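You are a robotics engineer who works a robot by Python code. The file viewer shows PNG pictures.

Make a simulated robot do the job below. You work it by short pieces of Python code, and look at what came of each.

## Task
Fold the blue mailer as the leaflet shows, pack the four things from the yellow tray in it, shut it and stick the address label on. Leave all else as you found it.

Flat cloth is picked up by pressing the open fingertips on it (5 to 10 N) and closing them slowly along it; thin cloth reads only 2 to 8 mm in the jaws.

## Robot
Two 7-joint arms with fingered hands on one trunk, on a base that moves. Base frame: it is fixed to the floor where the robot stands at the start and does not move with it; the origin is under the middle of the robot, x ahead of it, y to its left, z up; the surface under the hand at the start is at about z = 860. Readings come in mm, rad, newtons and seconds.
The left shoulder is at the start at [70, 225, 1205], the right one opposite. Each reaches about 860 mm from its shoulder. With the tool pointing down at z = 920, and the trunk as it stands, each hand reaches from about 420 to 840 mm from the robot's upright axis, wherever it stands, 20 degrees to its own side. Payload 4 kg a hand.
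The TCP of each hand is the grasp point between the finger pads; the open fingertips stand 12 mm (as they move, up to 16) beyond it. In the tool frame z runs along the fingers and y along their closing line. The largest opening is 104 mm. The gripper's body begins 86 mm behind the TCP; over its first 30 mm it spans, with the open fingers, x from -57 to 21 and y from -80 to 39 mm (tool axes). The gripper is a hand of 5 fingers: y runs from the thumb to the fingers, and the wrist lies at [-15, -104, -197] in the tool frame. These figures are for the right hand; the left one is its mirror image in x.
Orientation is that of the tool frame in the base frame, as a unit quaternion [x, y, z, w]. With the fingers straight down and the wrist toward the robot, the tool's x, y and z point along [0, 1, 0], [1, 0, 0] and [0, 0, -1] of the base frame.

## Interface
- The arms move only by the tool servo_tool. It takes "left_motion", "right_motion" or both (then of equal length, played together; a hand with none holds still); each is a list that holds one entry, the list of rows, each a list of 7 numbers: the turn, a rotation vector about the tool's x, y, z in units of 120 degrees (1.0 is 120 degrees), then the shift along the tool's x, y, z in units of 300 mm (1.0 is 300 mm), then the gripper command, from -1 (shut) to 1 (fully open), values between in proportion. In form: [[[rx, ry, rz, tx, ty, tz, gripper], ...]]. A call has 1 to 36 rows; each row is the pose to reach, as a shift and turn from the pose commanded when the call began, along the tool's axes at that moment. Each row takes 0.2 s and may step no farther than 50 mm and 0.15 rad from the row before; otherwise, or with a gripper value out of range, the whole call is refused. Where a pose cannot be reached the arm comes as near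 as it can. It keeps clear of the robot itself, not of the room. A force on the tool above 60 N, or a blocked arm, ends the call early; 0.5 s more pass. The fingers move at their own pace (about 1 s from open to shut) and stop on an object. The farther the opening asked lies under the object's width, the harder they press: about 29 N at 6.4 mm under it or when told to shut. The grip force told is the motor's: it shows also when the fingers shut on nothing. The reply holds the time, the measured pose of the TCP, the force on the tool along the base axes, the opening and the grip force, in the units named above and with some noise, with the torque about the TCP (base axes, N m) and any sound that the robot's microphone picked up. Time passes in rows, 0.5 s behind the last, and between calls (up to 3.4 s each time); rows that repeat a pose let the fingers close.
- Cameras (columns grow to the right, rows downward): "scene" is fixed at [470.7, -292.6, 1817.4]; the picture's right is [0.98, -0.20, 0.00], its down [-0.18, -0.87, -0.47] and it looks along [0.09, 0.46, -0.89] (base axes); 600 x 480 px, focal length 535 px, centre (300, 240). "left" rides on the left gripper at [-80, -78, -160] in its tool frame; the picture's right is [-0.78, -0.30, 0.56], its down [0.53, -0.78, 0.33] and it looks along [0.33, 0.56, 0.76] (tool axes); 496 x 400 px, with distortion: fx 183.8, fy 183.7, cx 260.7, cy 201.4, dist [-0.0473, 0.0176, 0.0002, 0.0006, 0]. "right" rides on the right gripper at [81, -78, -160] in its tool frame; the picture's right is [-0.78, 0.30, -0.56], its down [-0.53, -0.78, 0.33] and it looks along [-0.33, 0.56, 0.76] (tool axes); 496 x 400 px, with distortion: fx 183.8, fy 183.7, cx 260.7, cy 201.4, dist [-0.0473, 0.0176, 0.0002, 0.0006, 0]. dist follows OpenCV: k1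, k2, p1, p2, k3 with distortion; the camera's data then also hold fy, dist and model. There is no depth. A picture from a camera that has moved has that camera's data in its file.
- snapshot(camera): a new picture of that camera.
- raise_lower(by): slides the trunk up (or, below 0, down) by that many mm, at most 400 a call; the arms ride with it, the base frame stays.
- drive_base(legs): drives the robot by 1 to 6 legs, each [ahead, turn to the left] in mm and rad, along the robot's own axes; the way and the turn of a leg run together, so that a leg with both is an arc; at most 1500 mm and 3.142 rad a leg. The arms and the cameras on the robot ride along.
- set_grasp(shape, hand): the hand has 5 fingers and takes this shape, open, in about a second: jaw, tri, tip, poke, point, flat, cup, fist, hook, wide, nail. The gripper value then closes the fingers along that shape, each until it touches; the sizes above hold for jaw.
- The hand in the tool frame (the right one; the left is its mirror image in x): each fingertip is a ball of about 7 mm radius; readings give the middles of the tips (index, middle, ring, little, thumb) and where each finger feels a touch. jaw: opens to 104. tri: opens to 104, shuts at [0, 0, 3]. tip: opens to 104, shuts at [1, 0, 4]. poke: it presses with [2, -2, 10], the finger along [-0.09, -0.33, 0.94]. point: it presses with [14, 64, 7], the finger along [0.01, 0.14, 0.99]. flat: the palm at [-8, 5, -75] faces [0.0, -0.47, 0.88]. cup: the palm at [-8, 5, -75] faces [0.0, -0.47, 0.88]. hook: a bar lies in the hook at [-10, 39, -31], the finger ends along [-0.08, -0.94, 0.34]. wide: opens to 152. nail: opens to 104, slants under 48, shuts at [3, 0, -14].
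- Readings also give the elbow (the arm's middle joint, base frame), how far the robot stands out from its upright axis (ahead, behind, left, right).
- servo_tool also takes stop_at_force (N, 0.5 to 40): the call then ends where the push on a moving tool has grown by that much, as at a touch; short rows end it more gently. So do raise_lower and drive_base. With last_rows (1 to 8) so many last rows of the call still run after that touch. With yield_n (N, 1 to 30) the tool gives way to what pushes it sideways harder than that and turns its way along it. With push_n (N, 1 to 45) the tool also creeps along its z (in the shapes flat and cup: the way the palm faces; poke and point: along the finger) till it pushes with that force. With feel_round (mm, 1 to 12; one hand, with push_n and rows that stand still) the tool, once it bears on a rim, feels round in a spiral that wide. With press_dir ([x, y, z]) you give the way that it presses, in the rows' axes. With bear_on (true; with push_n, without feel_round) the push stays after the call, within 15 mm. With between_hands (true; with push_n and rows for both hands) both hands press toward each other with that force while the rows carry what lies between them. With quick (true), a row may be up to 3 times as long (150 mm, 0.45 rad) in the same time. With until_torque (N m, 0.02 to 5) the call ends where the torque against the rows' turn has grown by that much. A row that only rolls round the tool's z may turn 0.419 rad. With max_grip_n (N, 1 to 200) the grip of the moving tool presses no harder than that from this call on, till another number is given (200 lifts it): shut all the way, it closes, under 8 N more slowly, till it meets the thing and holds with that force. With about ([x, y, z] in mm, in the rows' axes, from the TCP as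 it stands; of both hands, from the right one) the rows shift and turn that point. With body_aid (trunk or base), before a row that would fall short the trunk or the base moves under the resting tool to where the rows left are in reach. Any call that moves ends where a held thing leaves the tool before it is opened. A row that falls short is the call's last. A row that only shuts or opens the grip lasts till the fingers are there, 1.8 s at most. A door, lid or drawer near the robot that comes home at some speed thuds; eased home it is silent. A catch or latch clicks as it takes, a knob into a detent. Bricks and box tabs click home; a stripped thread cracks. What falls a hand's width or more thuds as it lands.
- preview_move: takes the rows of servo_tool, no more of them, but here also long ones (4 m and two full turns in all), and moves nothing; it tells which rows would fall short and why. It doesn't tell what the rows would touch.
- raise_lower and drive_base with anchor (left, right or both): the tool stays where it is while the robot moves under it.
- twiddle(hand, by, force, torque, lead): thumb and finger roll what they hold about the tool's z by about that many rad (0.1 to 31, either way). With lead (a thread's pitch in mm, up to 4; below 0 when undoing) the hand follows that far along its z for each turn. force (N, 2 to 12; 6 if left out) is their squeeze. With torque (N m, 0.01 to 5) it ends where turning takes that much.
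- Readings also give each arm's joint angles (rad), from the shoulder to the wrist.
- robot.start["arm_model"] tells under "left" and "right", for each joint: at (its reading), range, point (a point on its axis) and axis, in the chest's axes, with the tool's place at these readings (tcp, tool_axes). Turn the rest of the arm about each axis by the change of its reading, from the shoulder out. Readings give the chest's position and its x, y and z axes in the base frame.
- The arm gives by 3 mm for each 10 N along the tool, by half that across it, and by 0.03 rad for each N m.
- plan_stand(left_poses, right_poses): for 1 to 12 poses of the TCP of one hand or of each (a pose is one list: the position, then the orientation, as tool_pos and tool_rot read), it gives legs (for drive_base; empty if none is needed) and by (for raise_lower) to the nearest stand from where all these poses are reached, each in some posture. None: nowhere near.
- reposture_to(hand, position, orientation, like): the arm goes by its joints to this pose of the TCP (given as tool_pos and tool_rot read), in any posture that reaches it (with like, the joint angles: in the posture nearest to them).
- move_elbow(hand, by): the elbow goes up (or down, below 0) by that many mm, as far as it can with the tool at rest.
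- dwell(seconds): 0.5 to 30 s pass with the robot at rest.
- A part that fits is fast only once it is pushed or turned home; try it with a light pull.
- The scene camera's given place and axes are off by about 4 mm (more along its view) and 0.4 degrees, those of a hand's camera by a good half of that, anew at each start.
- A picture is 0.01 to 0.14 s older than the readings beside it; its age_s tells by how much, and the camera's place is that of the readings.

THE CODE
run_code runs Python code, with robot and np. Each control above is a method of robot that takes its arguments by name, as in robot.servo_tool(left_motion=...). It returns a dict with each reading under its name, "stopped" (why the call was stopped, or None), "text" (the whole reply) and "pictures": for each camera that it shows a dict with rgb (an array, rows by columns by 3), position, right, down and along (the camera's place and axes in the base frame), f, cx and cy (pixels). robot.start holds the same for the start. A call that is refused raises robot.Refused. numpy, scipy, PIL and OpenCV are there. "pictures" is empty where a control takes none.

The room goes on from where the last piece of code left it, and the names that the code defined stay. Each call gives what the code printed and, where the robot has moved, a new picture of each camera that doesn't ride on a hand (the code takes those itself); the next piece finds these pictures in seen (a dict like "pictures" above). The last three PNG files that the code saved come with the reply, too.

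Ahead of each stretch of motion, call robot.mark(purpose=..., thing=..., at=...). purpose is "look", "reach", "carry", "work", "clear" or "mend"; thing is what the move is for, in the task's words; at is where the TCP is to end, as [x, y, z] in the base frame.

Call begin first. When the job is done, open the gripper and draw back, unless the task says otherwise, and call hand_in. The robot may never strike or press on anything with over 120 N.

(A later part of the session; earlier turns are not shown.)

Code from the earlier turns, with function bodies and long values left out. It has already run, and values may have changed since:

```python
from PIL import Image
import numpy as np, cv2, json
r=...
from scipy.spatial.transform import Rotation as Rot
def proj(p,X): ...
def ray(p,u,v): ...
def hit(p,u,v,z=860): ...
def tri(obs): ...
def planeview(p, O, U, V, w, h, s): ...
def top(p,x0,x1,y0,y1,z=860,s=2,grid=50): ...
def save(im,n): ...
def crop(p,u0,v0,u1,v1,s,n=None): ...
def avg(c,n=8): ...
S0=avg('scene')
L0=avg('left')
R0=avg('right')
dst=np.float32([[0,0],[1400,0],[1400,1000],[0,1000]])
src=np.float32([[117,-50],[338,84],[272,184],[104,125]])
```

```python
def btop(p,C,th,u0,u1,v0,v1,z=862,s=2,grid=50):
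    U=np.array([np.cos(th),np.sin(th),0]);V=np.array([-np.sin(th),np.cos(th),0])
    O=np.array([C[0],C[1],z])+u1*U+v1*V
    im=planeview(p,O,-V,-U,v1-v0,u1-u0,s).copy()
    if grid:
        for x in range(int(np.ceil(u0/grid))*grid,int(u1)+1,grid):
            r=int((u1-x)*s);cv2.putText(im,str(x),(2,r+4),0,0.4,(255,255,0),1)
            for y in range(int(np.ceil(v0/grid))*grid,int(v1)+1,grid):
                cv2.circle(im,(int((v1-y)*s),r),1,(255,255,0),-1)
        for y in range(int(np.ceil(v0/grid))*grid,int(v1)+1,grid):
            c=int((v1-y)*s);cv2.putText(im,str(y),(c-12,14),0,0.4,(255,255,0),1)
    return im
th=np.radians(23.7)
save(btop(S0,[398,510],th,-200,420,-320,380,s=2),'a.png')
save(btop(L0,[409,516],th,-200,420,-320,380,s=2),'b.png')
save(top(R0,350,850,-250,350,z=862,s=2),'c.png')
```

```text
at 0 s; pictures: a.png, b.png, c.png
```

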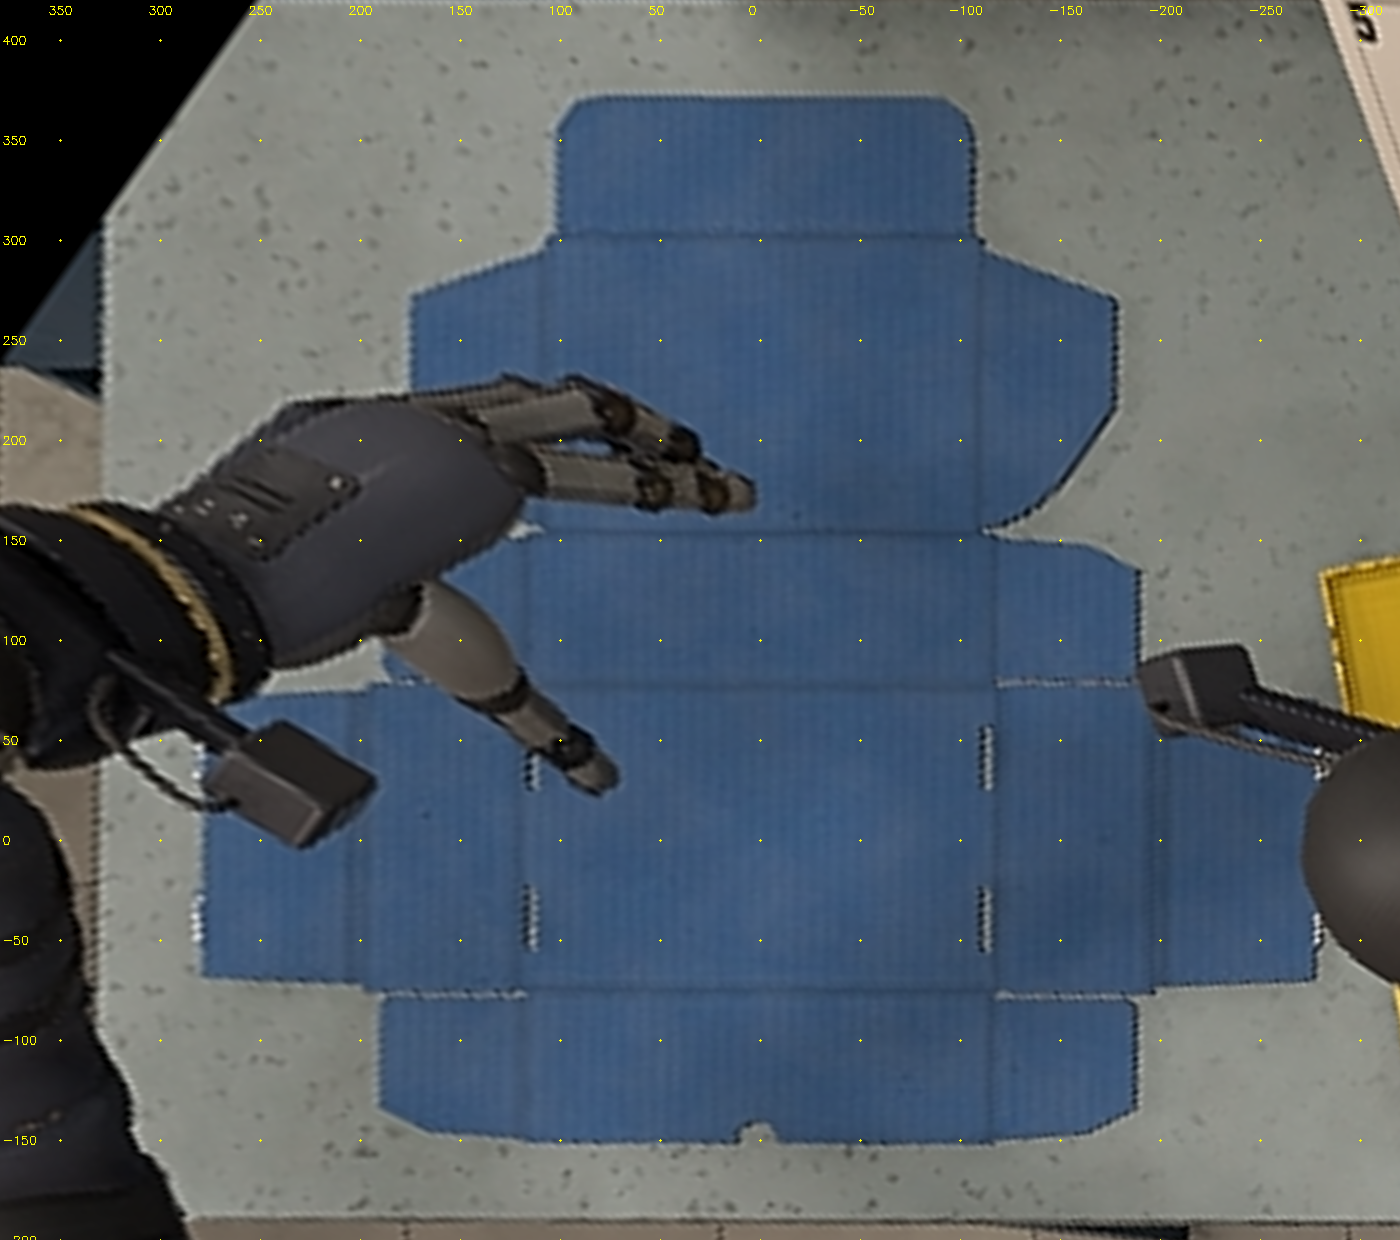

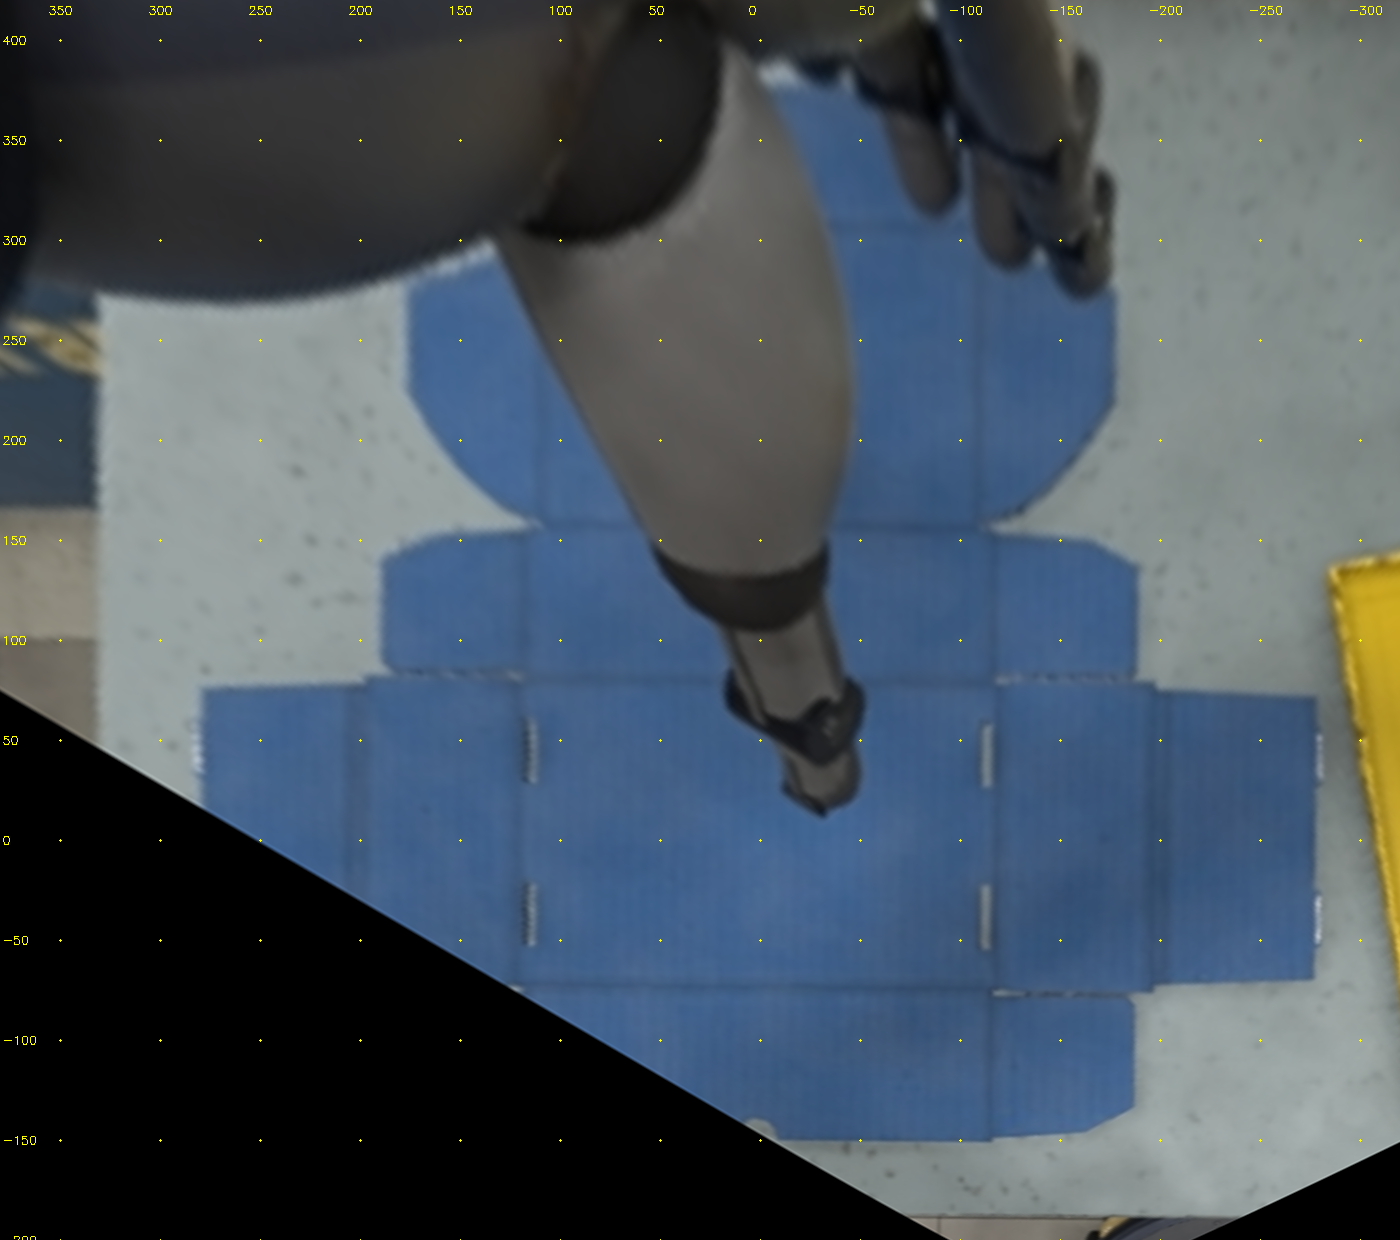

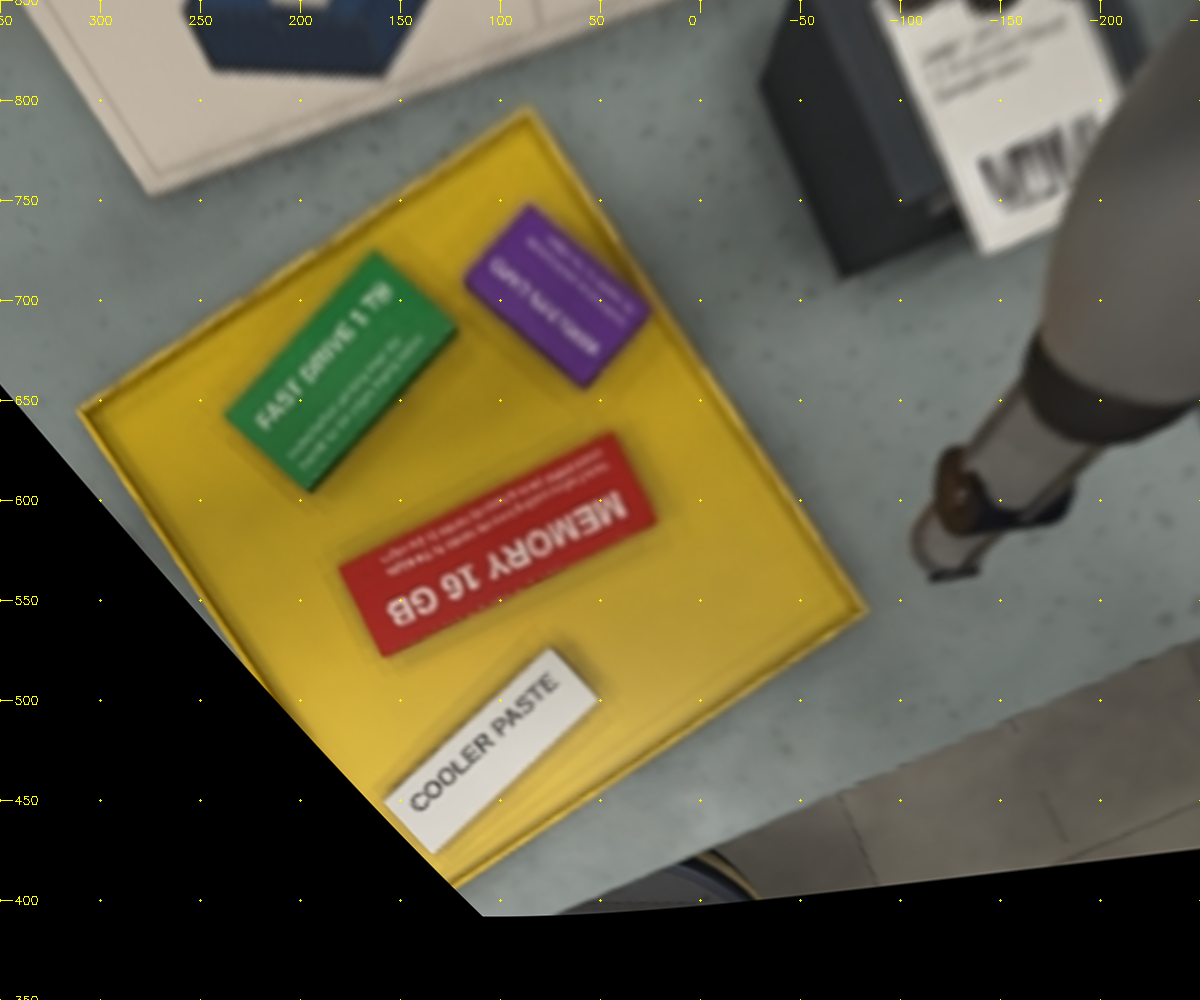

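```python
from scipy.spatial.transform import Slerp
from scipy.optimize import least_squares
np.set_printoptions(precision=2,suppress=True,linewidth=160)
AM=robot.start['arm_model']
def fk(h,q,full=False):
    m=AM[h];R=np.eye(3);t=np.zeros(3);pts=[]
    for i in range(7):
        a=np.array(m['axis'][i]);a/=np.linalg.norm(a);p=np.array(m['point'][i])
        pts.append(R@p+t)
        Ri=Rot.from_rotvec(a*(q[i]-m['at'][i])).as_matrix()
        t=R@(p-Ri@p)+t;R=R@Ri
    P=R@np.array(m['tcp'])+t;Rt=R@np.array(m['tool_axes']).T
    return (P,Rt,pts) if full else (P,Rt)
def ik(h,P,R,q0=None,mg=0.05):
    m=AM[h];rg=np.array(m['range']);q0=np.array(m['at'] if q0 is None else q0)
    def f(q):
        p,r=fk(h,q)
        return np.r_[p-P,200*Rot.from_matrix(r.T@R).as_rotvec(),0.5*(q-q0)]
    s=least_squares(f,np.clip(q0,rg[:,0]+mg+1e-3,rg[:,1]-mg-1e-3),bounds=(rg[:,0]+mg,rg[:,1]-mg),max_nfev=60)
    return s.x,np.linalg.norm(s.fun[:6])
R0m=np.array([[0,1,0],[1,0,0],[0,0,-1.]])
def Rz(d): return Rot.from_euler('z',d,degrees=True).as_matrix()
def Rx(d): return Rot.from_euler('x',d,degrees=True).as_matrix()
def Ry(d): return Rot.from_euler('y',d,degrees=True).as_matrix()
def ori(yaw=0,pitch=0,roll=0):
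    # pitch>0: fingers point forward (toward tool +y); roll>0: fingers point toward tool +x
    return Rz(yaw)@R0m@Rx(-pitch)@Ry(roll)
print(ori(0,20)[:,2],ori(0,0,20)[:,2])
qR=[0.635,1.11,-0.059,2.056,1.129,-1.723,0.463]
for zc in [1205,1300]:
  for name,h,P,R in [('front',"right",[340,-40,865],ori(0)),('front',"right",[400,-40,865],ori(0)),('front',"right",[400,-40,865],ori(20)),('lid','right',[770,-130,865],ori(0)),('lid','right',[800,-130,865],ori(0)),('side','right',[500,-260,865],ori(90)),('side','right',[500,-110,900],ori(90)),('hold','left',[470,80,870],ori(-70))]:
    q,e=ik(h,np.array(P)-[0,0,zc],R,qR)
    print(zc,name,P,q,round(e,1),fk(h,q,True)[2][3]+[0,0,zc])
C0=np.array([409,516.]);TH0=23.5
def Wp(b,C=None,TH=None):
    C=C0 if C is None else C;TH=TH0 if TH is None else TH
    return Rz(TH)@np.array(b,float)+[C[0],C[1],860]
def pose(b,R): return list(Wp(b))+list(Rot.from_matrix(Rz(TH0)@R).as_quat())
print(robot.plan_stand(left_poses=[pose([-20,80,10],ori(-70)),pose([0,260,5],ori(-90))],right_poses=[pose([-135,-40,5],ori(0)),pose([0,-260,5],ori(90))]))
print(robot.plan_stand(left_poses=[pose([-20,80,10],ori(-70)),pose([0,260,5],ori(-90))],right_poses=[pose([-135,-40,5],ori(0)),pose([0,-260,5],ori(90)),pose([272,-130,5],ori(0))]))
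```

```text
[ 0.34  0.   -0.94] [ 0.    0.34 -0.94]
1205 front [340, -40, 865] [ 0.33  0.34 -1.11  2.37 -0.15 -1.93  1.08] 0.0 [ 180.79 -319.12  908.22]
1205 front [400, -40, 865] [ 0.44  0.35 -1.03  2.23 -0.   -1.84  1.06] 0.0 [ 214.12 -320.68  923.44]
1205 front [400, -40, 865] [ 0.39  0.43 -0.92  2.27  0.18 -1.62  0.73] 0.0 [ 198.28 -346.88  925.88]
1205 lid [770, -130, 865] [ 1.1   0.09 -0.74  0.67  0.43 -1.    0.43] 0.0 [ 370.15 -241.03 1067.95]
1205 lid [800, -130, 865] [ 1.31 -0.07 -1.04  0.13  0.83 -0.74  0.27] 4.3 [ 389.34 -184.43 1130.9 ]
1205 side [500, -260, 865] [ 0.55  0.71 -0.39  1.54  1.44 -1.61 -1.2 ] 0.0 [ 219.29 -434.03  996.98]
1205 side [500, -110, 900] [ 0.68  0.48 -0.56  1.68  1.29 -1.59 -0.85] 0.0 [ 269.5  -366.79  982.96]
1205 hold [470, 80, 870] [ 0.54  0.54 -0.66  1.9   1.05 -1.36 -0.4 ] 0.0 [233.48 383.11 965.42]
1300 front [340, -40, 865] [ 0.12  0.38 -1.07  2.16 -0.3  -1.58  1.09] 0.0 [ 115.29 -332.32  990.69]
1300 front [400, -40, 865] [ 0.24  0.36 -1.01  2.04 -0.16 -1.53  1.05] 0.0 [ 156.17 -324.82  996.96]
1300 front [400, -40, 865] [ 0.22  0.44 -0.93  2.07  0.04 -1.32  0.7 ] 0.0 [ 147.47 -349.93 1003.98]
1300 lid [770, -130, 865] [ 1.16 -0.07 -1.03  0.13  0.75 -0.59  0.33] 4.3 [ 374.   -184.31 1177.37]
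1300 lid [800, -130, 865] [ 1.16 -0.07 -1.08  0.13  0.78 -0.52  0.35] 27.1 [ 374.27 -186.1  1177.45]
1300 side [500, -260, 865] [ 0.46  0.61 -0.39  1.36  1.34 -1.5  -1.39] 0.0 [ 207.46 -408.83 1062.18]
1300 side [500, -110, 900] [ 0.56  0.45 -0.61  1.53  1.22 -1.43 -1.03] 0.0 [ 243.57 -358.98 1052.75]
1300 hold [470, 80, 870] [ 0.43  0.51 -0.72  1.73  0.99 -1.16 -0.56] 0.0 [ 205.24  374.37 1038.21]
{'stopped': None, 'text': 'legs: [[0.0, -1.571], [-225.0, 0.0], [0.0, 1.833]]\nby: 0.0', 'legs': [[0.0, -1.571], [-225.0, 0.0], [0.0, 1.833]], 'by': 0.0, 'pictures': {}}
{'stopped': None, 'text': 'legs: [[0.0, 1.03], [437.3, 0.0], [0.0, -1.03]]\nby: 100.0', 'legs': [[0.0, 1.03], [437.3, 0.0], [0.0, -1.03]], 'by': 100.0, 'pictures': {}}
at 0 s; pictures: scene
```

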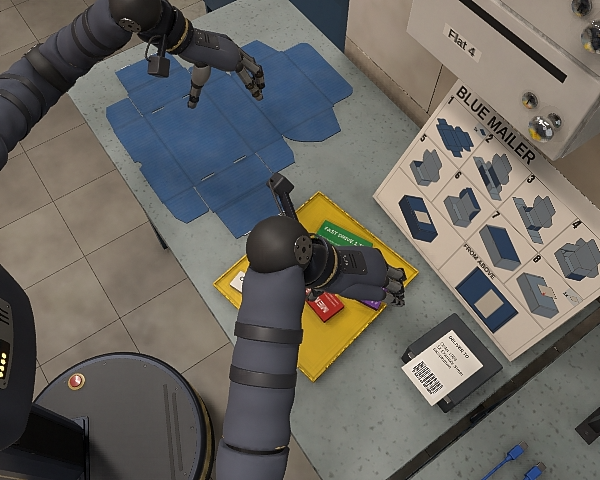

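```python
r=robot.snapshot(camera='left');print(r.keys())
ps=[robot.snapshot(camera='right')['pictures']['right'] for i in range(10)]
print(np.array([p['position'] for p in ps]).std(0),np.array([p['along'] for p in ps]).std(0)*1000)
CAMT={}
for h,p in [('left',L0),('right',R0)]:
    Rt=Rot.from_quat(robot.start[h+'_tool_rot']).as_matrix();Pt=np.array(robot.start[h+'_tool_pos'])
    print(h,Rt.T@(p['position']-Pt),Rt.T@p['right'],Rt.T@p['down'],Rt.T@p['along'])
crop(R0,215,160,335,320,7,'a.png');crop(L0,195,150,315,320,7,'b.png')
```

```text
dict_keys(['stopped', 'text', 'taken', 'pictures'])
[0. 0. 0.] [0. 0. 0.]
left [ -79.37  -78.23 -159.1 ] [-0.78 -0.29  0.56] [ 0.53 -0.78  0.34] [0.33 0.56 0.76]
right [  80.63  -76.06 -160.59] [-0.78  0.3  -0.56] [-0.53 -0.78  0.33] [-0.34  0.55  0.76]
at 0 s; pictures: a.png, b.png
```

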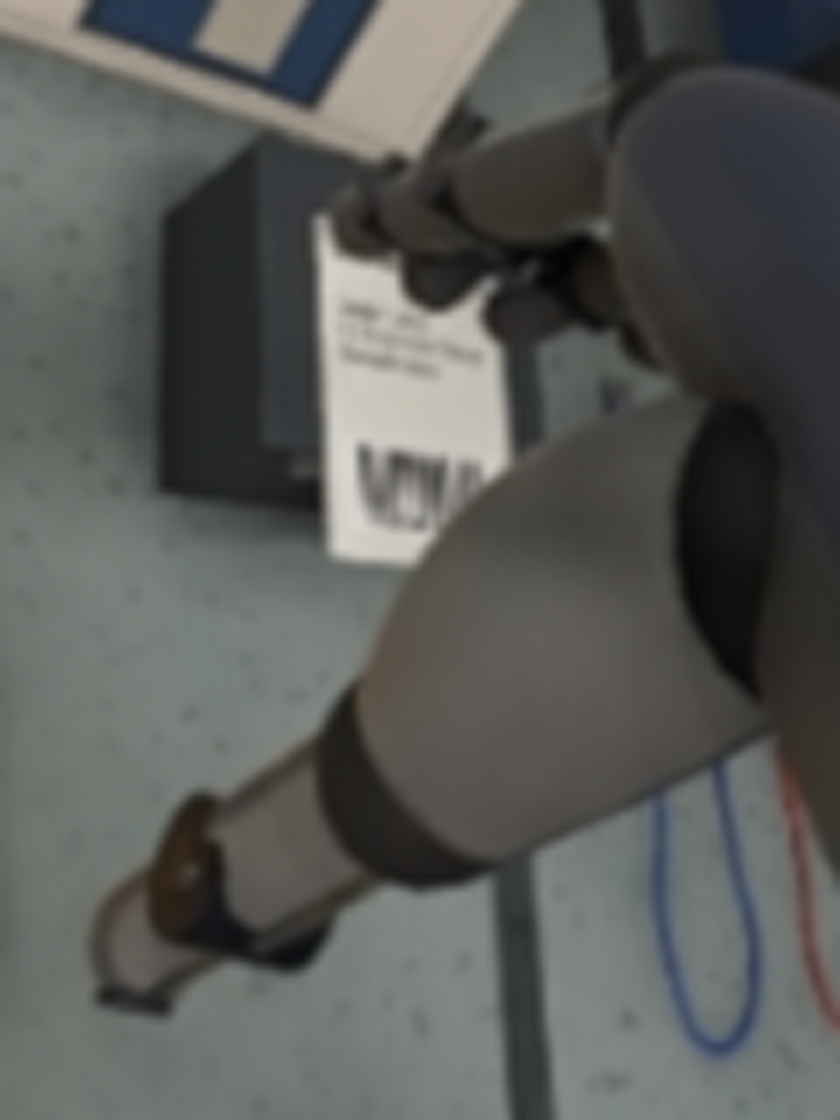

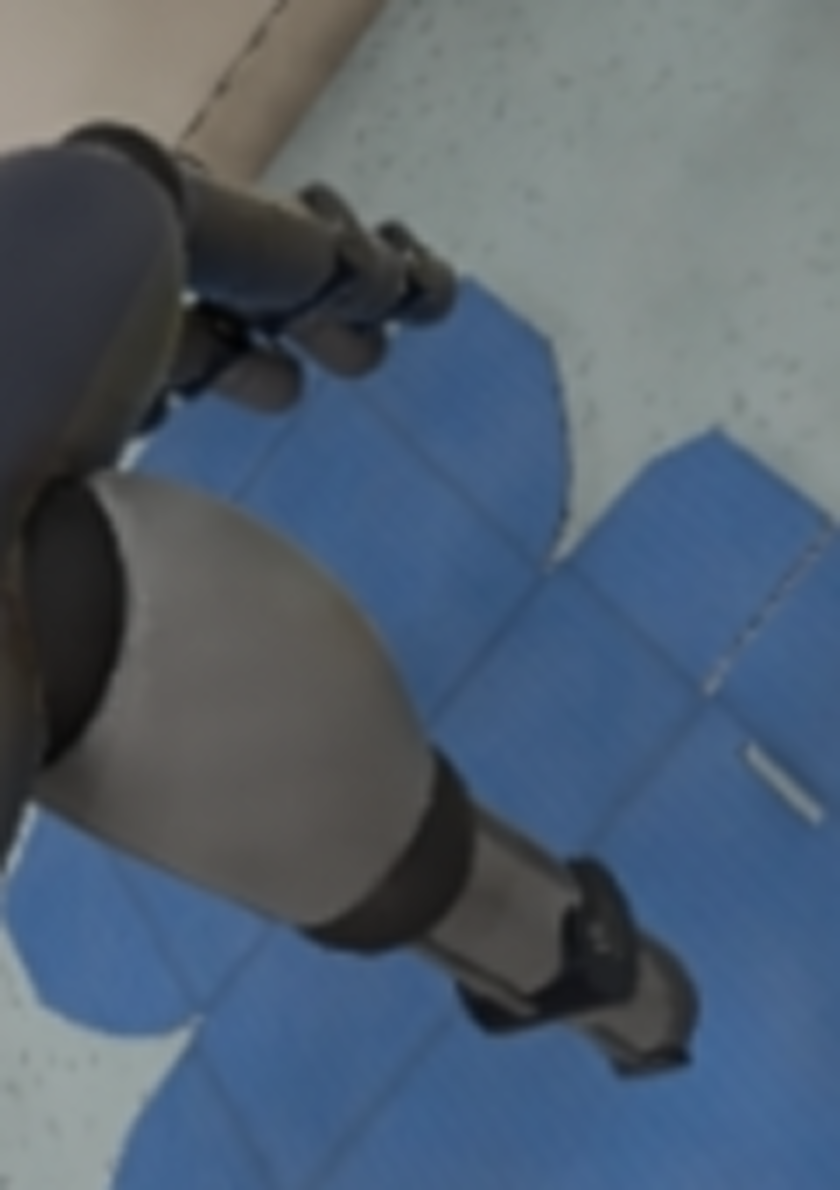

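```python
ST={'r':robot.start};CMD={};G={'left':1.0,'right':1.0};LOG=[]
def meas(h,r=None):
    r=r or ST['r'];return np.array(r[h+'_tool_pos'],float),Rot.from_quat(r[h+'_tool_rot']).as_matrix()
def sync(hs=('left','right')):
    for h in hs: CMD[h]=meas(h)
def upd(r):
    if 'left_tool_pos' in r or 'right_tool_pos' in r:
        d=dict(ST['r']);d.update(r);ST['r']=d;LOG.append({k:v for k,v in d.items() if k!='pictures'})
    return r
sync()
BX={'C':np.array([409,516.,860]),'th':23.5}
def W(b): return Rz(BX['th'])@np.array(b,float)+BX['C']
def B(w): return (np.array(w,float)-BX['C'])@Rz(BX['th'])
def WR(R): return Rz(BX['th'])@R
def ps(b,R,g=None,pt=(0,0,0)):
    Rw=WR(R);return (W(b)-Rw@np.array(pt,float),Rw,g)
def gw(w): return float(np.clip(2*w/104-1,-1,1))
def path(h,wps,v=30,w=0.12,n=None,start=None,ease=True,smooth=True):
    # waypoints (P,R,g) -> rows, v mm a row, w rad a row
    P0,Rr=start[:2] if start else CMD[h];g0=start[2] if start else G[h]
    Ps=[P0];Rs=[Rr];gs=[g0]
    for P,R,g in wps: Ps.append(np.array(P,float));Rs.append(R);gs.append(gs[-1] if g is None else g)
    Ps=np.array(Ps);RR=Rot.from_matrix(Rs)
    d=[max(np.linalg.norm(Ps[i+1]-Ps[i])/v,(RR[i].inv()*RR[i+1]).magnitude()/w,abs(gs[i+1]-gs[i])/0.6,1e-3) for i in range(len(wps))]
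    s=np.r_[0,np.cumsum(d)];N=n or int(np.ceil(s[-1]+(1.5 if ease and s[-1]>2 else 0)))
    t=np.arange(N+1)/N
    if ease and N>3:
        vel=np.minimum(1,np.minimum(np.arange(N)+1,N-np.arange(N))/2.5);t=np.r_[0,np.cumsum(vel)/vel.sum()]
    t=np.clip(t*s[-1],0,s[-1])
    Pn=np.stack([np.interp(t,s,Ps[:,k]) for k in range(3)],1)
    if smooth and N>4 and len(wps)>1:
        Pn[1:-1]=0.25*Pn[:-2]+0.5*Pn[1:-1]+0.25*Pn[2:]
    Rn=Slerp(s,RR)(t).as_matrix();gn=np.interp(t,s,gs)
    return [(Pn[i],Rn[i],float(gn[i])) for i in range(1,N+1)]
def rel(h,rows):
    P0,Rr=CMD[h]
    return [[list(map(float,np.r_[Rot.from_matrix(Rr.T@R).as_rotvec()/np.radians(120),Rr.T@(P-P0)/300,np.clip(g,-1,1)])) for P,R,g in rows]]
def rep(hs=('left','right')):
    r=ST['r']
    for h in hs:
        P,R=meas(h);e=B(P)-B(CMD[h][0])
        print(f"{h[0].upper()} box{B(P)} err{e} rot{Rot.from_matrix(CMD[h][1].T@R).as_rotvec()*57.3} F{np.array(r[h+'_force'])@Rz(BX['th'])} w{r[h+'_gripper_width']} gf{r[h+'_grasp_force']}",{k:v for k,v in r.items() if h in k and 'touch' in k})
def play(L=None,R=None,show=True,**kw):
    rows={h:x for h,x in (('left',L),('right',R)) if x}
    N=max(len(x) for x in rows.values())
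    for h in rows: rows[h]=rows[h]+[rows[h][-1]]*(N-len(rows[h]))
    k=int(np.ceil(N/36));step=int(np.ceil(N/k))
    for i in range(0,N,step):
        a={h+'_motion':rel(h,x[i:i+step]) for h,x in rows.items()}
        for kk in [k_ for k_ in ST['r'] if 'touch' in k_]: ST['r'].pop(kk)
        r=upd(robot.servo_tool(**a,**kw))
        for h,x in rows.items():
            P,Rm,g=x[i:i+step][-1];CMD[h]=(P,Rm);G[h]=g
        if r['stopped'] or 'push_n' in kw or 'yield_n' in kw:
            sync(list(rows))
        if r['stopped']:
            print('STOPPED:',r['stopped']);break
    extra=[l for l in r['text'].split('\n') if not any(l.startswith(k+':') for k in robot.start)]
    if show:
        print('t',r.get('time_s'),extra);rep()
    return r
def preview(L=None,R=None):
    a={h+'_motion':rel(h,x[::max(1,int(np.ceil(len(x)/35)))]+[x[-1]]) for h,x in (('left',L),('right',R)) if x}
    if len(a)==2 and len(a['left_motion'][0])!=len(a['right_motion'][0]):
        for k in a: print(robot.preview_move(**{k:a[k]})['text'])
    else: print(robot.preview_move(**a)['text'])
def both(lw,rw,**k):
    n=max(len(path('left',lw,**k)),len(path('right',rw,**k)))
    return path('left',lw,n=n,**k),path('right',rw,n=n,**k)
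def mark(p,t,at): robot.mark(purpose=p,thing=t,at=[float(x) for x in at])
PICS=[]
def snap(c):
    p=robot.snapshot(camera=c)['pictures'][c];p=dict(p);p['cam']=c;p['st']={k:v for k,v in ST['r'].items() if k!='pictures'};PICS.append(p);return p
for c,p in [('scene',S0),('left',L0),('right',R0)]:
    p['cam']=c;p['st']={k:v for k,v in robot.start.items() if k!='pictures'};PICS.append(p)
L,R=both([(np.array([500,150,1030.]),ori(-80),1.0)],[(np.array([390,-70,1030.]),ori(0),1.0)])
preview(L,R)
mark('reach','blue mailer',W([-105,-70,170]))
r=play(L,R);print(r['text'])
r=upd(robot.set_grasp(shape='nail',hand='right'));print(r['text'])
for c in ['scene','left','right']: snap(c)
```

```text
every row is in reach
left fingertips at the last pose, as now bent (base frame): [[504.0, 92.0, 1027.0], [521.0, 94.0, 1026.0], [538.0, 96.0, 1030.0], [552.0, 101.0, 1049.0], [489.0, 208.0, 1028.0]]
right fingertips at the last pose, as now bent (base frame): [[448.0, -64.0, 1028.0], [449.0, -81.0, 1027.0], [449.0, -98.0, 1031.0], [447.0, -113.0, 1050.0], [331.0, -70.0, 1029.0]]
t 3.3 ["left joints allow a turn about the tool's z of: [2.618, -3.665]", "right joints allow a turn about the tool's z of: [1.222, -4.538]"]
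L box[ -63.75 -371.82  170.5 ] err[-1.26  0.11  0.5 ] rot[ 0.1   0.12 -0.21] F[-0.84 -0.18 -0.3 ] w103.5 gf0.1 {}
R box[-251.71 -530.75  172.1 ] err[-0.62 -0.93  2.1 ] rot[-0.08  0.08 -0.08] F[ 0.33  0.51 -0.4 ] w103.7 gf0.1 {}
time_s: 3.3
left_tool_pos: [498.8, 149.6, 1030.5]
left_tool_rot: [0.996, 0.089, 0.001, -0.001]
left_force: [-0.7, -0.5, -0.3]
left_torque: [0.02, -0.03, 0.0]
left_gripper_width: 103.5
left_grasp_force: 0.1
left_shape: jaw
left_fingertips: [[-6.1, 57.6, 2.8], [10.9, 59.4, 3.8], [27.8, 60.6, 0.0], [43.0, 56.8, -19.1], [0.4, -59.3, 1.7]]
left_joint angles: [0.885, 0.604, -0.494, 1.813, 1.447, -1.7, -0.52]
left_elbow: [294.5, 405.3, 1041.4]
right_tool_pos: [389.8, -71.1, 1032.1]
right_tool_rot: [0.707, 0.708, 0.001, 0.0]
right_force: [0.1, 0.6, -0.4]
right_torque: [0.01, -0.01, -0.02]
right_gripper_width: 103.7
right_grasp_force: 0.1
right_shape: jaw
right_fingertips: [[5.8, 58.4, 3.4], [-11.5, 60.0, 4.5], [-27.5, 59.2, -0.4], [-42.4, 57.1, -18.8], [0.1, -59.0, 1.7]]
right_joint angles: [1.618, 0.576, -1.511, 2.443, 1.033, -1.768, 1.798]
right_elbow: [355.7, -390.1, 1219.9]
left joints allow a turn about the tool's z of: [2.618, -3.665]
right joints allow a turn about the tool's z of: [1.222, -4.538]
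trunk travel left (down, up): [-700.0, 240.0]
robot x, y, heading: [1.3, -2.7, -0.004]
stands out: [564.0, 270.0, 484.0, 451.0]
chest position: [-0.1, 0.1, 1204.9]
chest axes: [[1.0, 0.0, 0.0002], [0.0, 1.0, 0.0], [-0.0002, 0.0, 1.0]]
time_s: 4.2
left_tool_pos: [499.1, 149.8, 1030.3]
left_tool_rot: [0.996, 0.09, 0.001, -0.001]
left_force: [0.2, 0.3, 0.1]
left_torque: [0.0, 0.0, -0.02]
left_gripper_width: 103.5
left_grasp_force: 0.1
left_shape: jaw
left_fingertips: [[-6.1, 57.6, 2.8], [10.9, 59.4, 3.8], [27.8, 60.6, 0.0], [43.0, 56.8, -19.1], [0.4, -59.3, 1.7]]
left_joint angles: [0.883, 0.606, -0.492, 1.813, 1.447, -1.7, -0.518]
left_elbow: [294.5, 405.3, 1041.4]
right_tool_pos: [390.3, -71.1, 1031.9]
right_tool_rot: [0.707, 0.707, 0.0, -0.001]
right_force: [0.3, 0.7, -0.3]
right_torque: [-0.01, 0.01, 0.02]
right_gripper_width: 103.2
right_grasp_force: 0.1
right_shape: nail
right_fingertips: [[0.6, 58.0, 2.6], [-8.8, -3.7, -42.4], [-25.2, -8.4, -49.4], [-35.9, -8.8, -55.9], [0.1, -59.0, 1.7]]
right_joint angles: [1.616, 0.576, -1.511, 2.442, 1.035, -1.77, 1.796]
right_elbow: [355.7, -390.1, 1219.9]
trunk travel left (down, up): [-700.0, 240.0]
robot x, y, heading: [1.3, -2.7, -0.004]
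stands out: [564.0, 270.0, 484.0, 451.0]
chest position: [0.2, 0.1, 1204.9]
chest axes: [[1.0, 0.0, -0.0002], [0.0, 1.0, 0.0], [0.0002, 0.0, 1.0]]
at 4 s; pictures: scene
```

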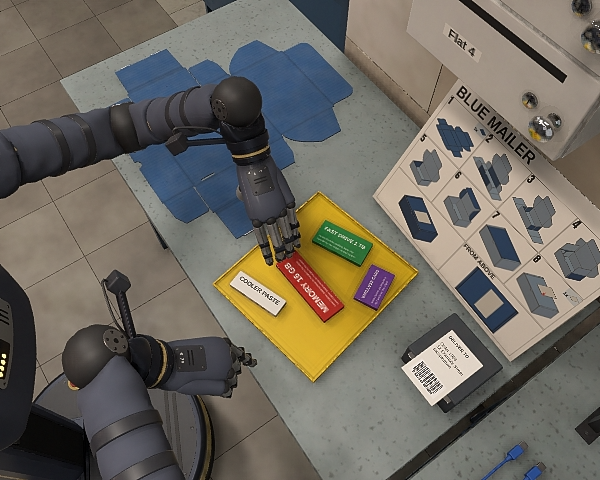

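```python
S1=PICS[-3];L1=PICS[-2];R1=PICS[-1]
def drive(legs,**k):
    r=upd(robot.drive_base(legs=legs,**k));sync();print(r['stopped'],r['robot x, y, heading'],r['time_s']);return r
tgt=W([-495,0,0])[:2];x,y,hd=ST['r']['robot x, y, heading']
d=tgt-[x,y];a=np.arctan2(d[1],d[0]);print(tgt,a,np.linalg.norm(d))
mark('reach','blue mailer',W([-105,-70,170]))
drive([[0,float(a-hd)]])
S2=snap('scene');L2=snap('left');R2=snap('right')
save(np.hstack([L2['rgb'],R2['rgb']]),'a.png')
```

```text
[-44.94 318.62] 1.7137362773577731 324.62996005520364
None [0.2, -4.3, 1.721] 8.6
at 9 s; pictures: scene, a.png
```

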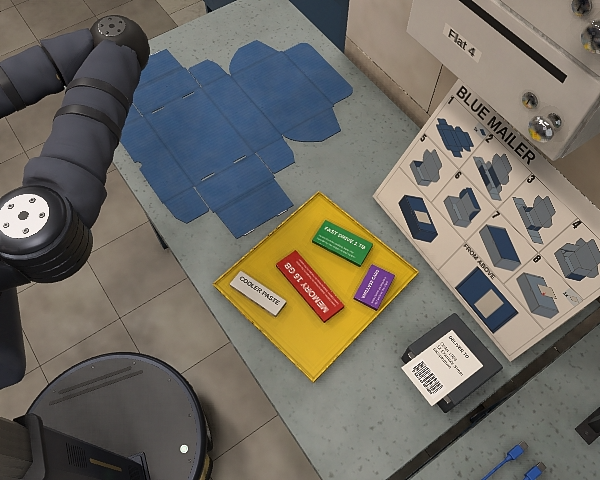

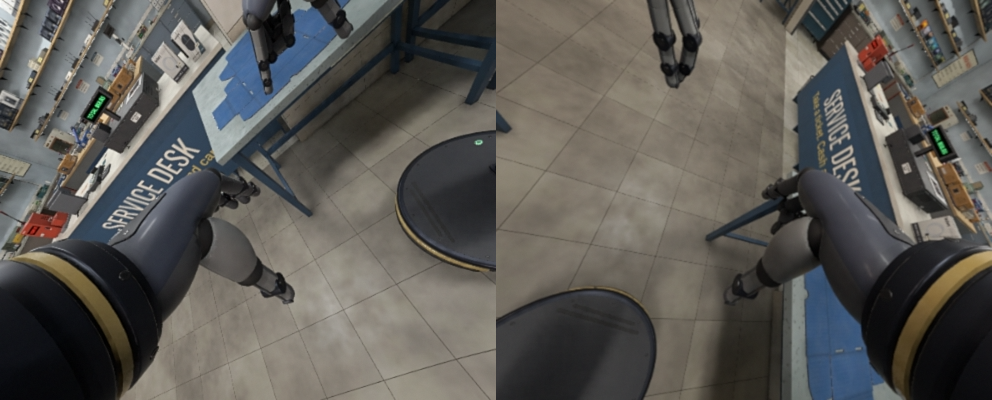

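```python
x,y,hd=ST['r']['robot x, y, heading']
d=tgt-[x,y];dist=float(d@[np.cos(hd),np.sin(hd)])
drive([[dist,0],[0,float(np.radians(23.5)-hd)]])
S3=snap('scene');L3=snap('left');R3=snap('right')
save(cv2.resize(np.hstack([L3['rgb'],R3['rgb']]),None,fx=1.6,fy=1.6,interpolation=cv2.INTER_CUBIC),'a.png')
rep();print(B([*ST['r']['robot x, y, heading'][:2],0]))
save(np.hstack([btop(L3,BX['C'],np.radians(23.5),-200,400,-320,340,s=1.2),btop(R3,BX['C'],np.radians(23.5),-200,400,-320,340,s=1.2)]),'b.png')
```

```text
None [-49.0, 312.5, 0.404] 14.1
L box[  0.04 140.54 169.6 ] err[0. 0. 0.] rot[0. 0. 0.] F[-0.21 -0.24 -0.5 ] w103.5 gf0.0 {}
R box[-110.05  -80.06  171.6 ] err[0. 0. 0.] rot[0. 0. 0.] F[ 0.13  0.05 -0.3 ] w104.2 gf0.1 {}
[-501.16   -3.99 -860.  ]
at 14 s; pictures: scene, a.png, b.png
```

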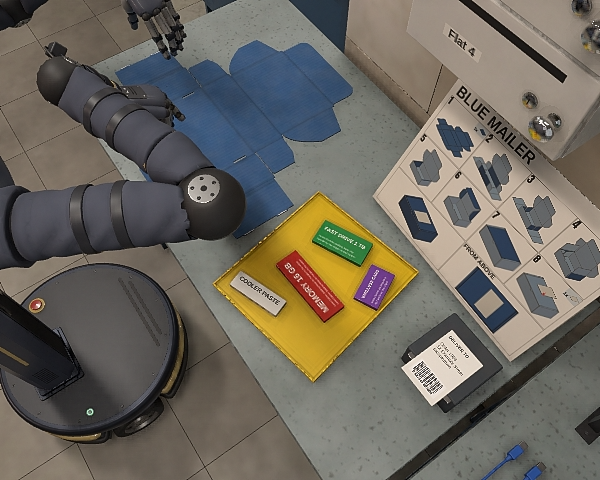

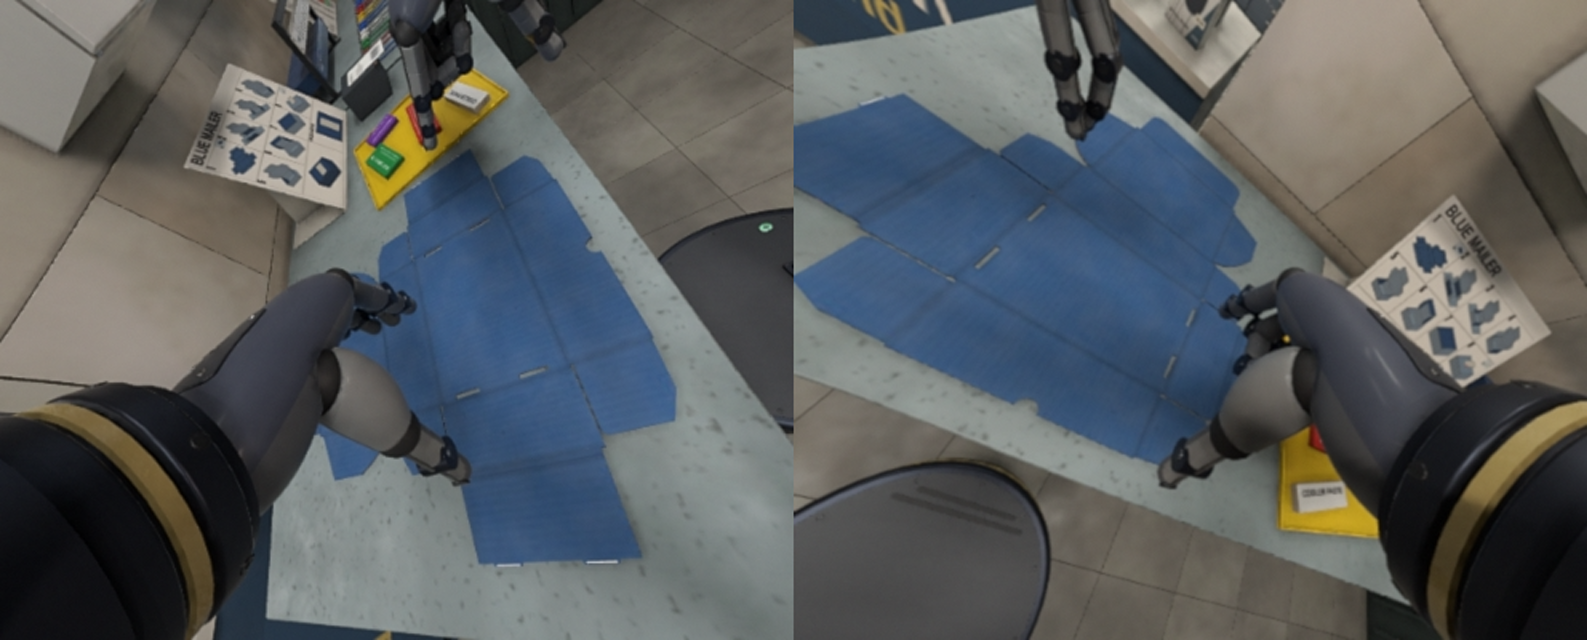

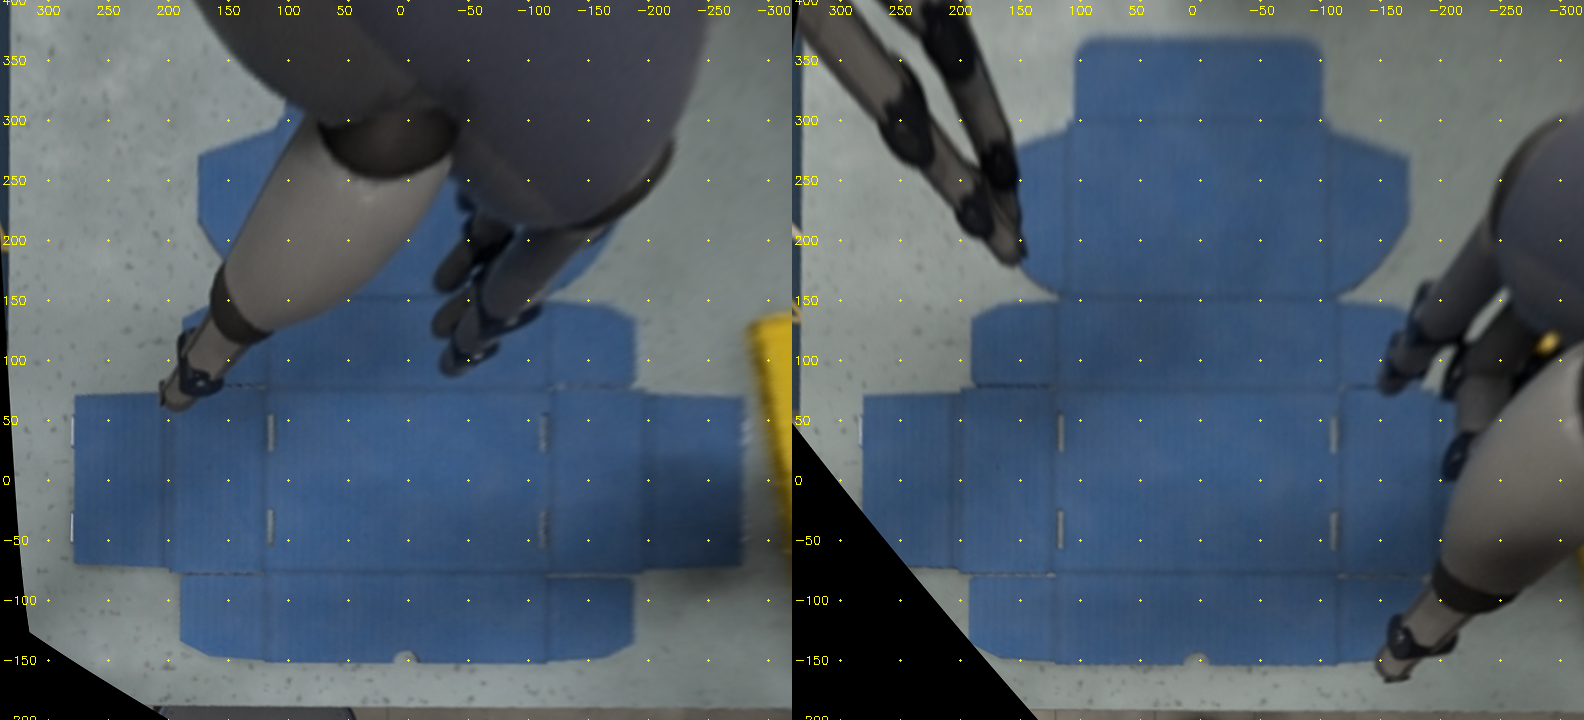

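```python
from scipy.ndimage import map_coordinates
DM=dict(a=76.5,b=119.,hf=75.5,hb=76.5,be=116.5,hs=78.,sp=7.5,hi=74.,ll=149.,lw=109.,tk=70.)
def Tm(R=np.eye(3),t=(0,0,0)):
    T=np.eye(4);T[:3,:3]=R;T[:3,3]=t;return T
def model(A=None):
    A=dict(A or {});g=lambda k:A.get(k,0.);d=DM;out={}
    # each panel: local x along the hinge, y outward, z inner normal
    def child(T,o,ang,fold): return T@Tm(Rz(ang),o)@Tm(Rx(fold))
    T0=Tm(Rz(A.get('yaw',0)),(A.get('u',0),A.get('v',0),1.25+A.get('z',0)))
    out['base']=(T0,[(-d['a'],-d['b']),(d['a'],-d['b']),(d['a'],d['b']),(-d['a'],d['b'])])
    be=d['be']
    Tf=child(T0,(-d['a'],0,0),90,g('F'));out['F']=(Tf,[(-be,0),(be,0),(be,d['hf']),(9,d['hf']),(6,d['hf']-7),(0,d['hf']-10),(-6,d['hf']-7),(-9,d['hf']),(-be,d['hf'])])
    Tb=child(T0,(d['a'],0,0),-90,g('K'));out['K']=(Tb,[(-be,0),(be,0),(be,d['hb']),(-be,d['hb'])])
    ear=[(2,0),(3.5,68),(7,72.5),(57,72.5),(70,50),(74,0)]
    for nm,T,sg in [('FL',Tf,1),('FR',Tf,-1),('KL',Tb,-1),('KR',Tb,1)]:
        out[nm]=(child(T,(sg*be,0,0),-90*sg,g(nm)),[(-sg*h,s) for h,s in ear])
    Tl=child(Tb,(0,d['hb'],0),0,g('lid'));lw=d['lw']
    out['lid']=(Tl,[(-lw,0),(lw,0),(lw,d['ll']),(-lw,d['ll'])])
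    dust=[(2,0),(6,15),(20,33),(40,51),(63,67),(119,67),(143,0)]
    for nm,sg in [('DL',-1),('DR',1)]:
        out[nm]=(child(Tl,(sg*lw,0,0),-90*sg,g(nm)),[(-sg*h,s) for h,s in dust])
    tk=d['tk'];out['T']=(child(Tl,(0,d['ll'],0),0,g('T')),[(-104,0),(104,0),(104,tk-16),(99,tk-5),(88,tk),(-88,tk),(-99,tk-5),(-104,tk-16)])
    for nm,sg in [('L',1),('R',-1)]:
        Ts=child(T0,(0,sg*d['b'],0),0 if sg>0 else 180,g('S'+nm));out['S'+nm]=(Ts,[(-77,0),(77,0),(77,d['hs']),(-77,d['hs'])])
        Tp=child(Ts,(0,d['hs'],0),0,g('P'+nm));out['P'+nm]=(Tp,[(-73.5,0),(73.5,0),(73.5,d['sp']),(-73.5,d['sp'])])
        Ti=child(Tp,(0,d['sp'],0),0,g('I'+nm));out['I'+nm]=(Ti,[(-73,0),(73,0),(70.5,d['hi']),(-70.5,d['hi'])])
    return {k:(T,np.array([(T@[x,y,0,1])[:3] for x,y in P])) for k,(T,P) in out.items()}
def Wn(b): return np.array(b,float)@Rz(BX['th']).T+BX['C']
CAL={c:np.zeros(6) for c in ['scene','left','right']}
def cal(p,x=None):
    x=CAL[p['cam']] if x is None else x
    Rc=np.stack([p['right'],p['down'],p['along']],1);U_,_,Vt=np.linalg.svd(Rc);Rc=U_@Vt
    q=dict(p);q['position']=p['position']+Rc@x[:3];Rn=Rc@Rot.from_rotvec(x[3:]/1000).as_matrix()
    q['right'],q['down'],q['along']=Rn.T;return q
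def overlay(p,A,s=2,box=None,names=None,pts=()):
    q=cal(p);im=cv2.resize(p['rgb'],None,fx=s,fy=s,interpolation=cv2.INTER_CUBIC)
    if A is not None:
      for k,(T,P) in model(A).items():
        if names and k not in names: continue
        Q=np.concatenate([np.linspace(P[i],P[(i+1)%len(P)],8) for i in range(len(P))])
        uv=(proj(q,Wn(Q))+0.5)*s-0.5
        if np.abs(uv).max()<2e4: cv2.polylines(im,[np.round(uv*8).astype(np.int32)],True,(255,120,0),1,cv2.LINE_AA,3)
    for X in pts:
        uv=(proj(q,X)[0]+0.5)*s-0.5
        if np.abs(uv).max()<2e4: cv2.circle(im,tuple(int(round(x)) for x in uv),3,(0,255,0),-1)
    if box: im=im[int(box[1]*s):int(box[3]*s),int(box[0]*s):int(box[2]*s)]
    return im
def tips(h,st=None):
    st=st or ST['r'];P,R=meas(h,st);return np.array(st[h+'_fingertips'])@R.T+P
# outline samples of flat blank
M0=model();SP=[];SN=[]
import matplotlib.path as mp
polys=[mp.Path(P[:,:2]) for T,P in M0.values()]
for k,(T,P) in M0.items():
    for i in range(len(P)):
        a,b=P[i,:2],P[(i+1)%len(P),:2];l=np.linalg.norm(b-a)
        if l<30: continue
        n=np.array([(b-a)[1],-(b-a)[0]])/l
        for t in np.arange(8,l-7,6):
            x=a+(b-a)*t/l
            for sg in (1,-1):
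                if not any(pl.contains_point(x+sg*n*e) for pl in polys for e in (2,8,14)): SP.append(x);SN.append(sg*n)
SP=np.array(SP);SN=np.array(SN);print(len(SP))
def edgeobs(p,rng):
    q=cal(p);f=p['rgb'].astype(float);bl=f[...,2]-f[...,0];br=f.sum(2)/3;out=[]
    for j,(x,n) in enumerate(zip(SP,SN)):
        ts=np.linspace(-rng,rng,41);X=Wn(np.c_[x+ts[:,None]*n,np.ones(41)]);uv=proj(q,X)
        if ((X[20]-q['position'])@q['along'])<0.45*np.linalg.norm(X[20]-q['position']): continue
        if uv.min()<2 or uv[:,0].max()>f.shape[1]-3 or uv[:,1].max()>f.shape[0]-3 or np.linalg.norm(uv[0]-uv[-1])<5: continue
        b=map_coordinates(bl,uv.T[::-1],order=1);r_=map_coordinates(br,uv.T[::-1],order=1)
        if b[:3].mean()<45 or abs(b[-3:].mean())>18 or r_[-3:].mean()<95: continue
        th_=(b[:3].mean()+b[-3:].mean())/2;i=np.argmax(b<th_)
        if i<3 or i>37: continue
        w=(b[i-1]-th_)/(b[i-1]-b[i]);out.append((j,*(uv[i-1]*(1-w)+uv[i]*w)))
    return np.array(out)
for p in PICS: 
    if p['cam']!='scene': print(p['cam'],len(edgeobs(p,9)))
# rough start for the scene camera
def f(x):
    q=cal(S2,x);src=[[-152,0],[372,0],[0,-278],[0,278]]
    return np.r_[np.concatenate([proj(q,Wn([[a,b,1]]))[0]-proj(S2,Rz(23.5)@[a,b,1]+[398,510,861])[0] for a,b in src]),x/[8,8,10,14,14,14]]
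CAL['scene']=least_squares(f,np.zeros(6)).x
use=[S2,S0,L0,L1,L3,R3]
for it in range(2):
    OB=[edgeobs(p,9 if it==0 else 7) for p in use]
    def f(x):
        cs={'scene':x[0:6],'left':x[6:12],'right':x[12:18]};res=[]
        for k,(p,o) in enumerate(zip(use,OB)):
            if len(o)==0: continue
            q=cal(p,cs[p['cam']]);j=o[:,0].astype(int)
            Rb=Rz(x[20]);Wq=lambda b:(b@Rb.T+[x[18],x[19],x[21]])@Rz(BX['th']).T+BX['C']
            xy=SP[j]*[1+x[22]/1000,1+x[23]/1000]+SN[j]*x[24]
            cb=B(q['position'])[:2];facing=((cb-xy)*SN[j]).sum(1)>0
            X=np.c_[xy,np.where(facing,0,2.5)];tg=np.c_[-SN[j][:,1],SN[j][:,0],np.zeros(len(j))]
            a=proj(q,Wq(X));b=proj(q,Wq(X+tg));t=b-a;t/=np.linalg.norm(t,axis=1)[:,None]
            e=o[:,1:]-a;res.append((e[:,0]*t[:,1]-e[:,1]*t[:,0])/1.2)
        pr=np.r_[x[:6]/[4,4,6,7,7,7],x[6:12]/[2,2,2,4,4,4],x[12:18]/[2,2,2,4,4,4],x[21]/3,x[22]/10,x[23]/10]
        return np.r_[np.concatenate(res),pr]
    x0=np.r_[CAL['scene'],CAL['left'],CAL['right'],np.zeros(7)]
    s=least_squares(f,x0,loss='soft_l1');x=s.x
    CAL={'scene':x[0:6],'left':x[6:12],'right':x[12:18]};print(x[:6],x[6:12],x[12:18],x[18:],np.std(s.fun)*1.2)
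save(overlay(S2,dict(u=x[18],v=x[19],yaw=x[20]),4,(90,20,370,260)),'a.png')
save(overlay(S1,None,2.5,None,pts=list(tips('left',S1['st']))+list(tips('right',S1['st']))),'b.png')
save(np.hstack([overlay(p,dict(u=x[18],v=x[19],yaw=x[20]),1.8,pts=list(tips('left'))+list(tips('right'))) for p in (L3,R3)]),'c.png')
```

```text
Traceback (most recent call last):
  File "code10", line 53, in <module>
    import matplotlib.path as mp
ModuleNotFoundError: No module named 'matplotlib'
at 14 s; pictures: none, as the robot has not moved
```

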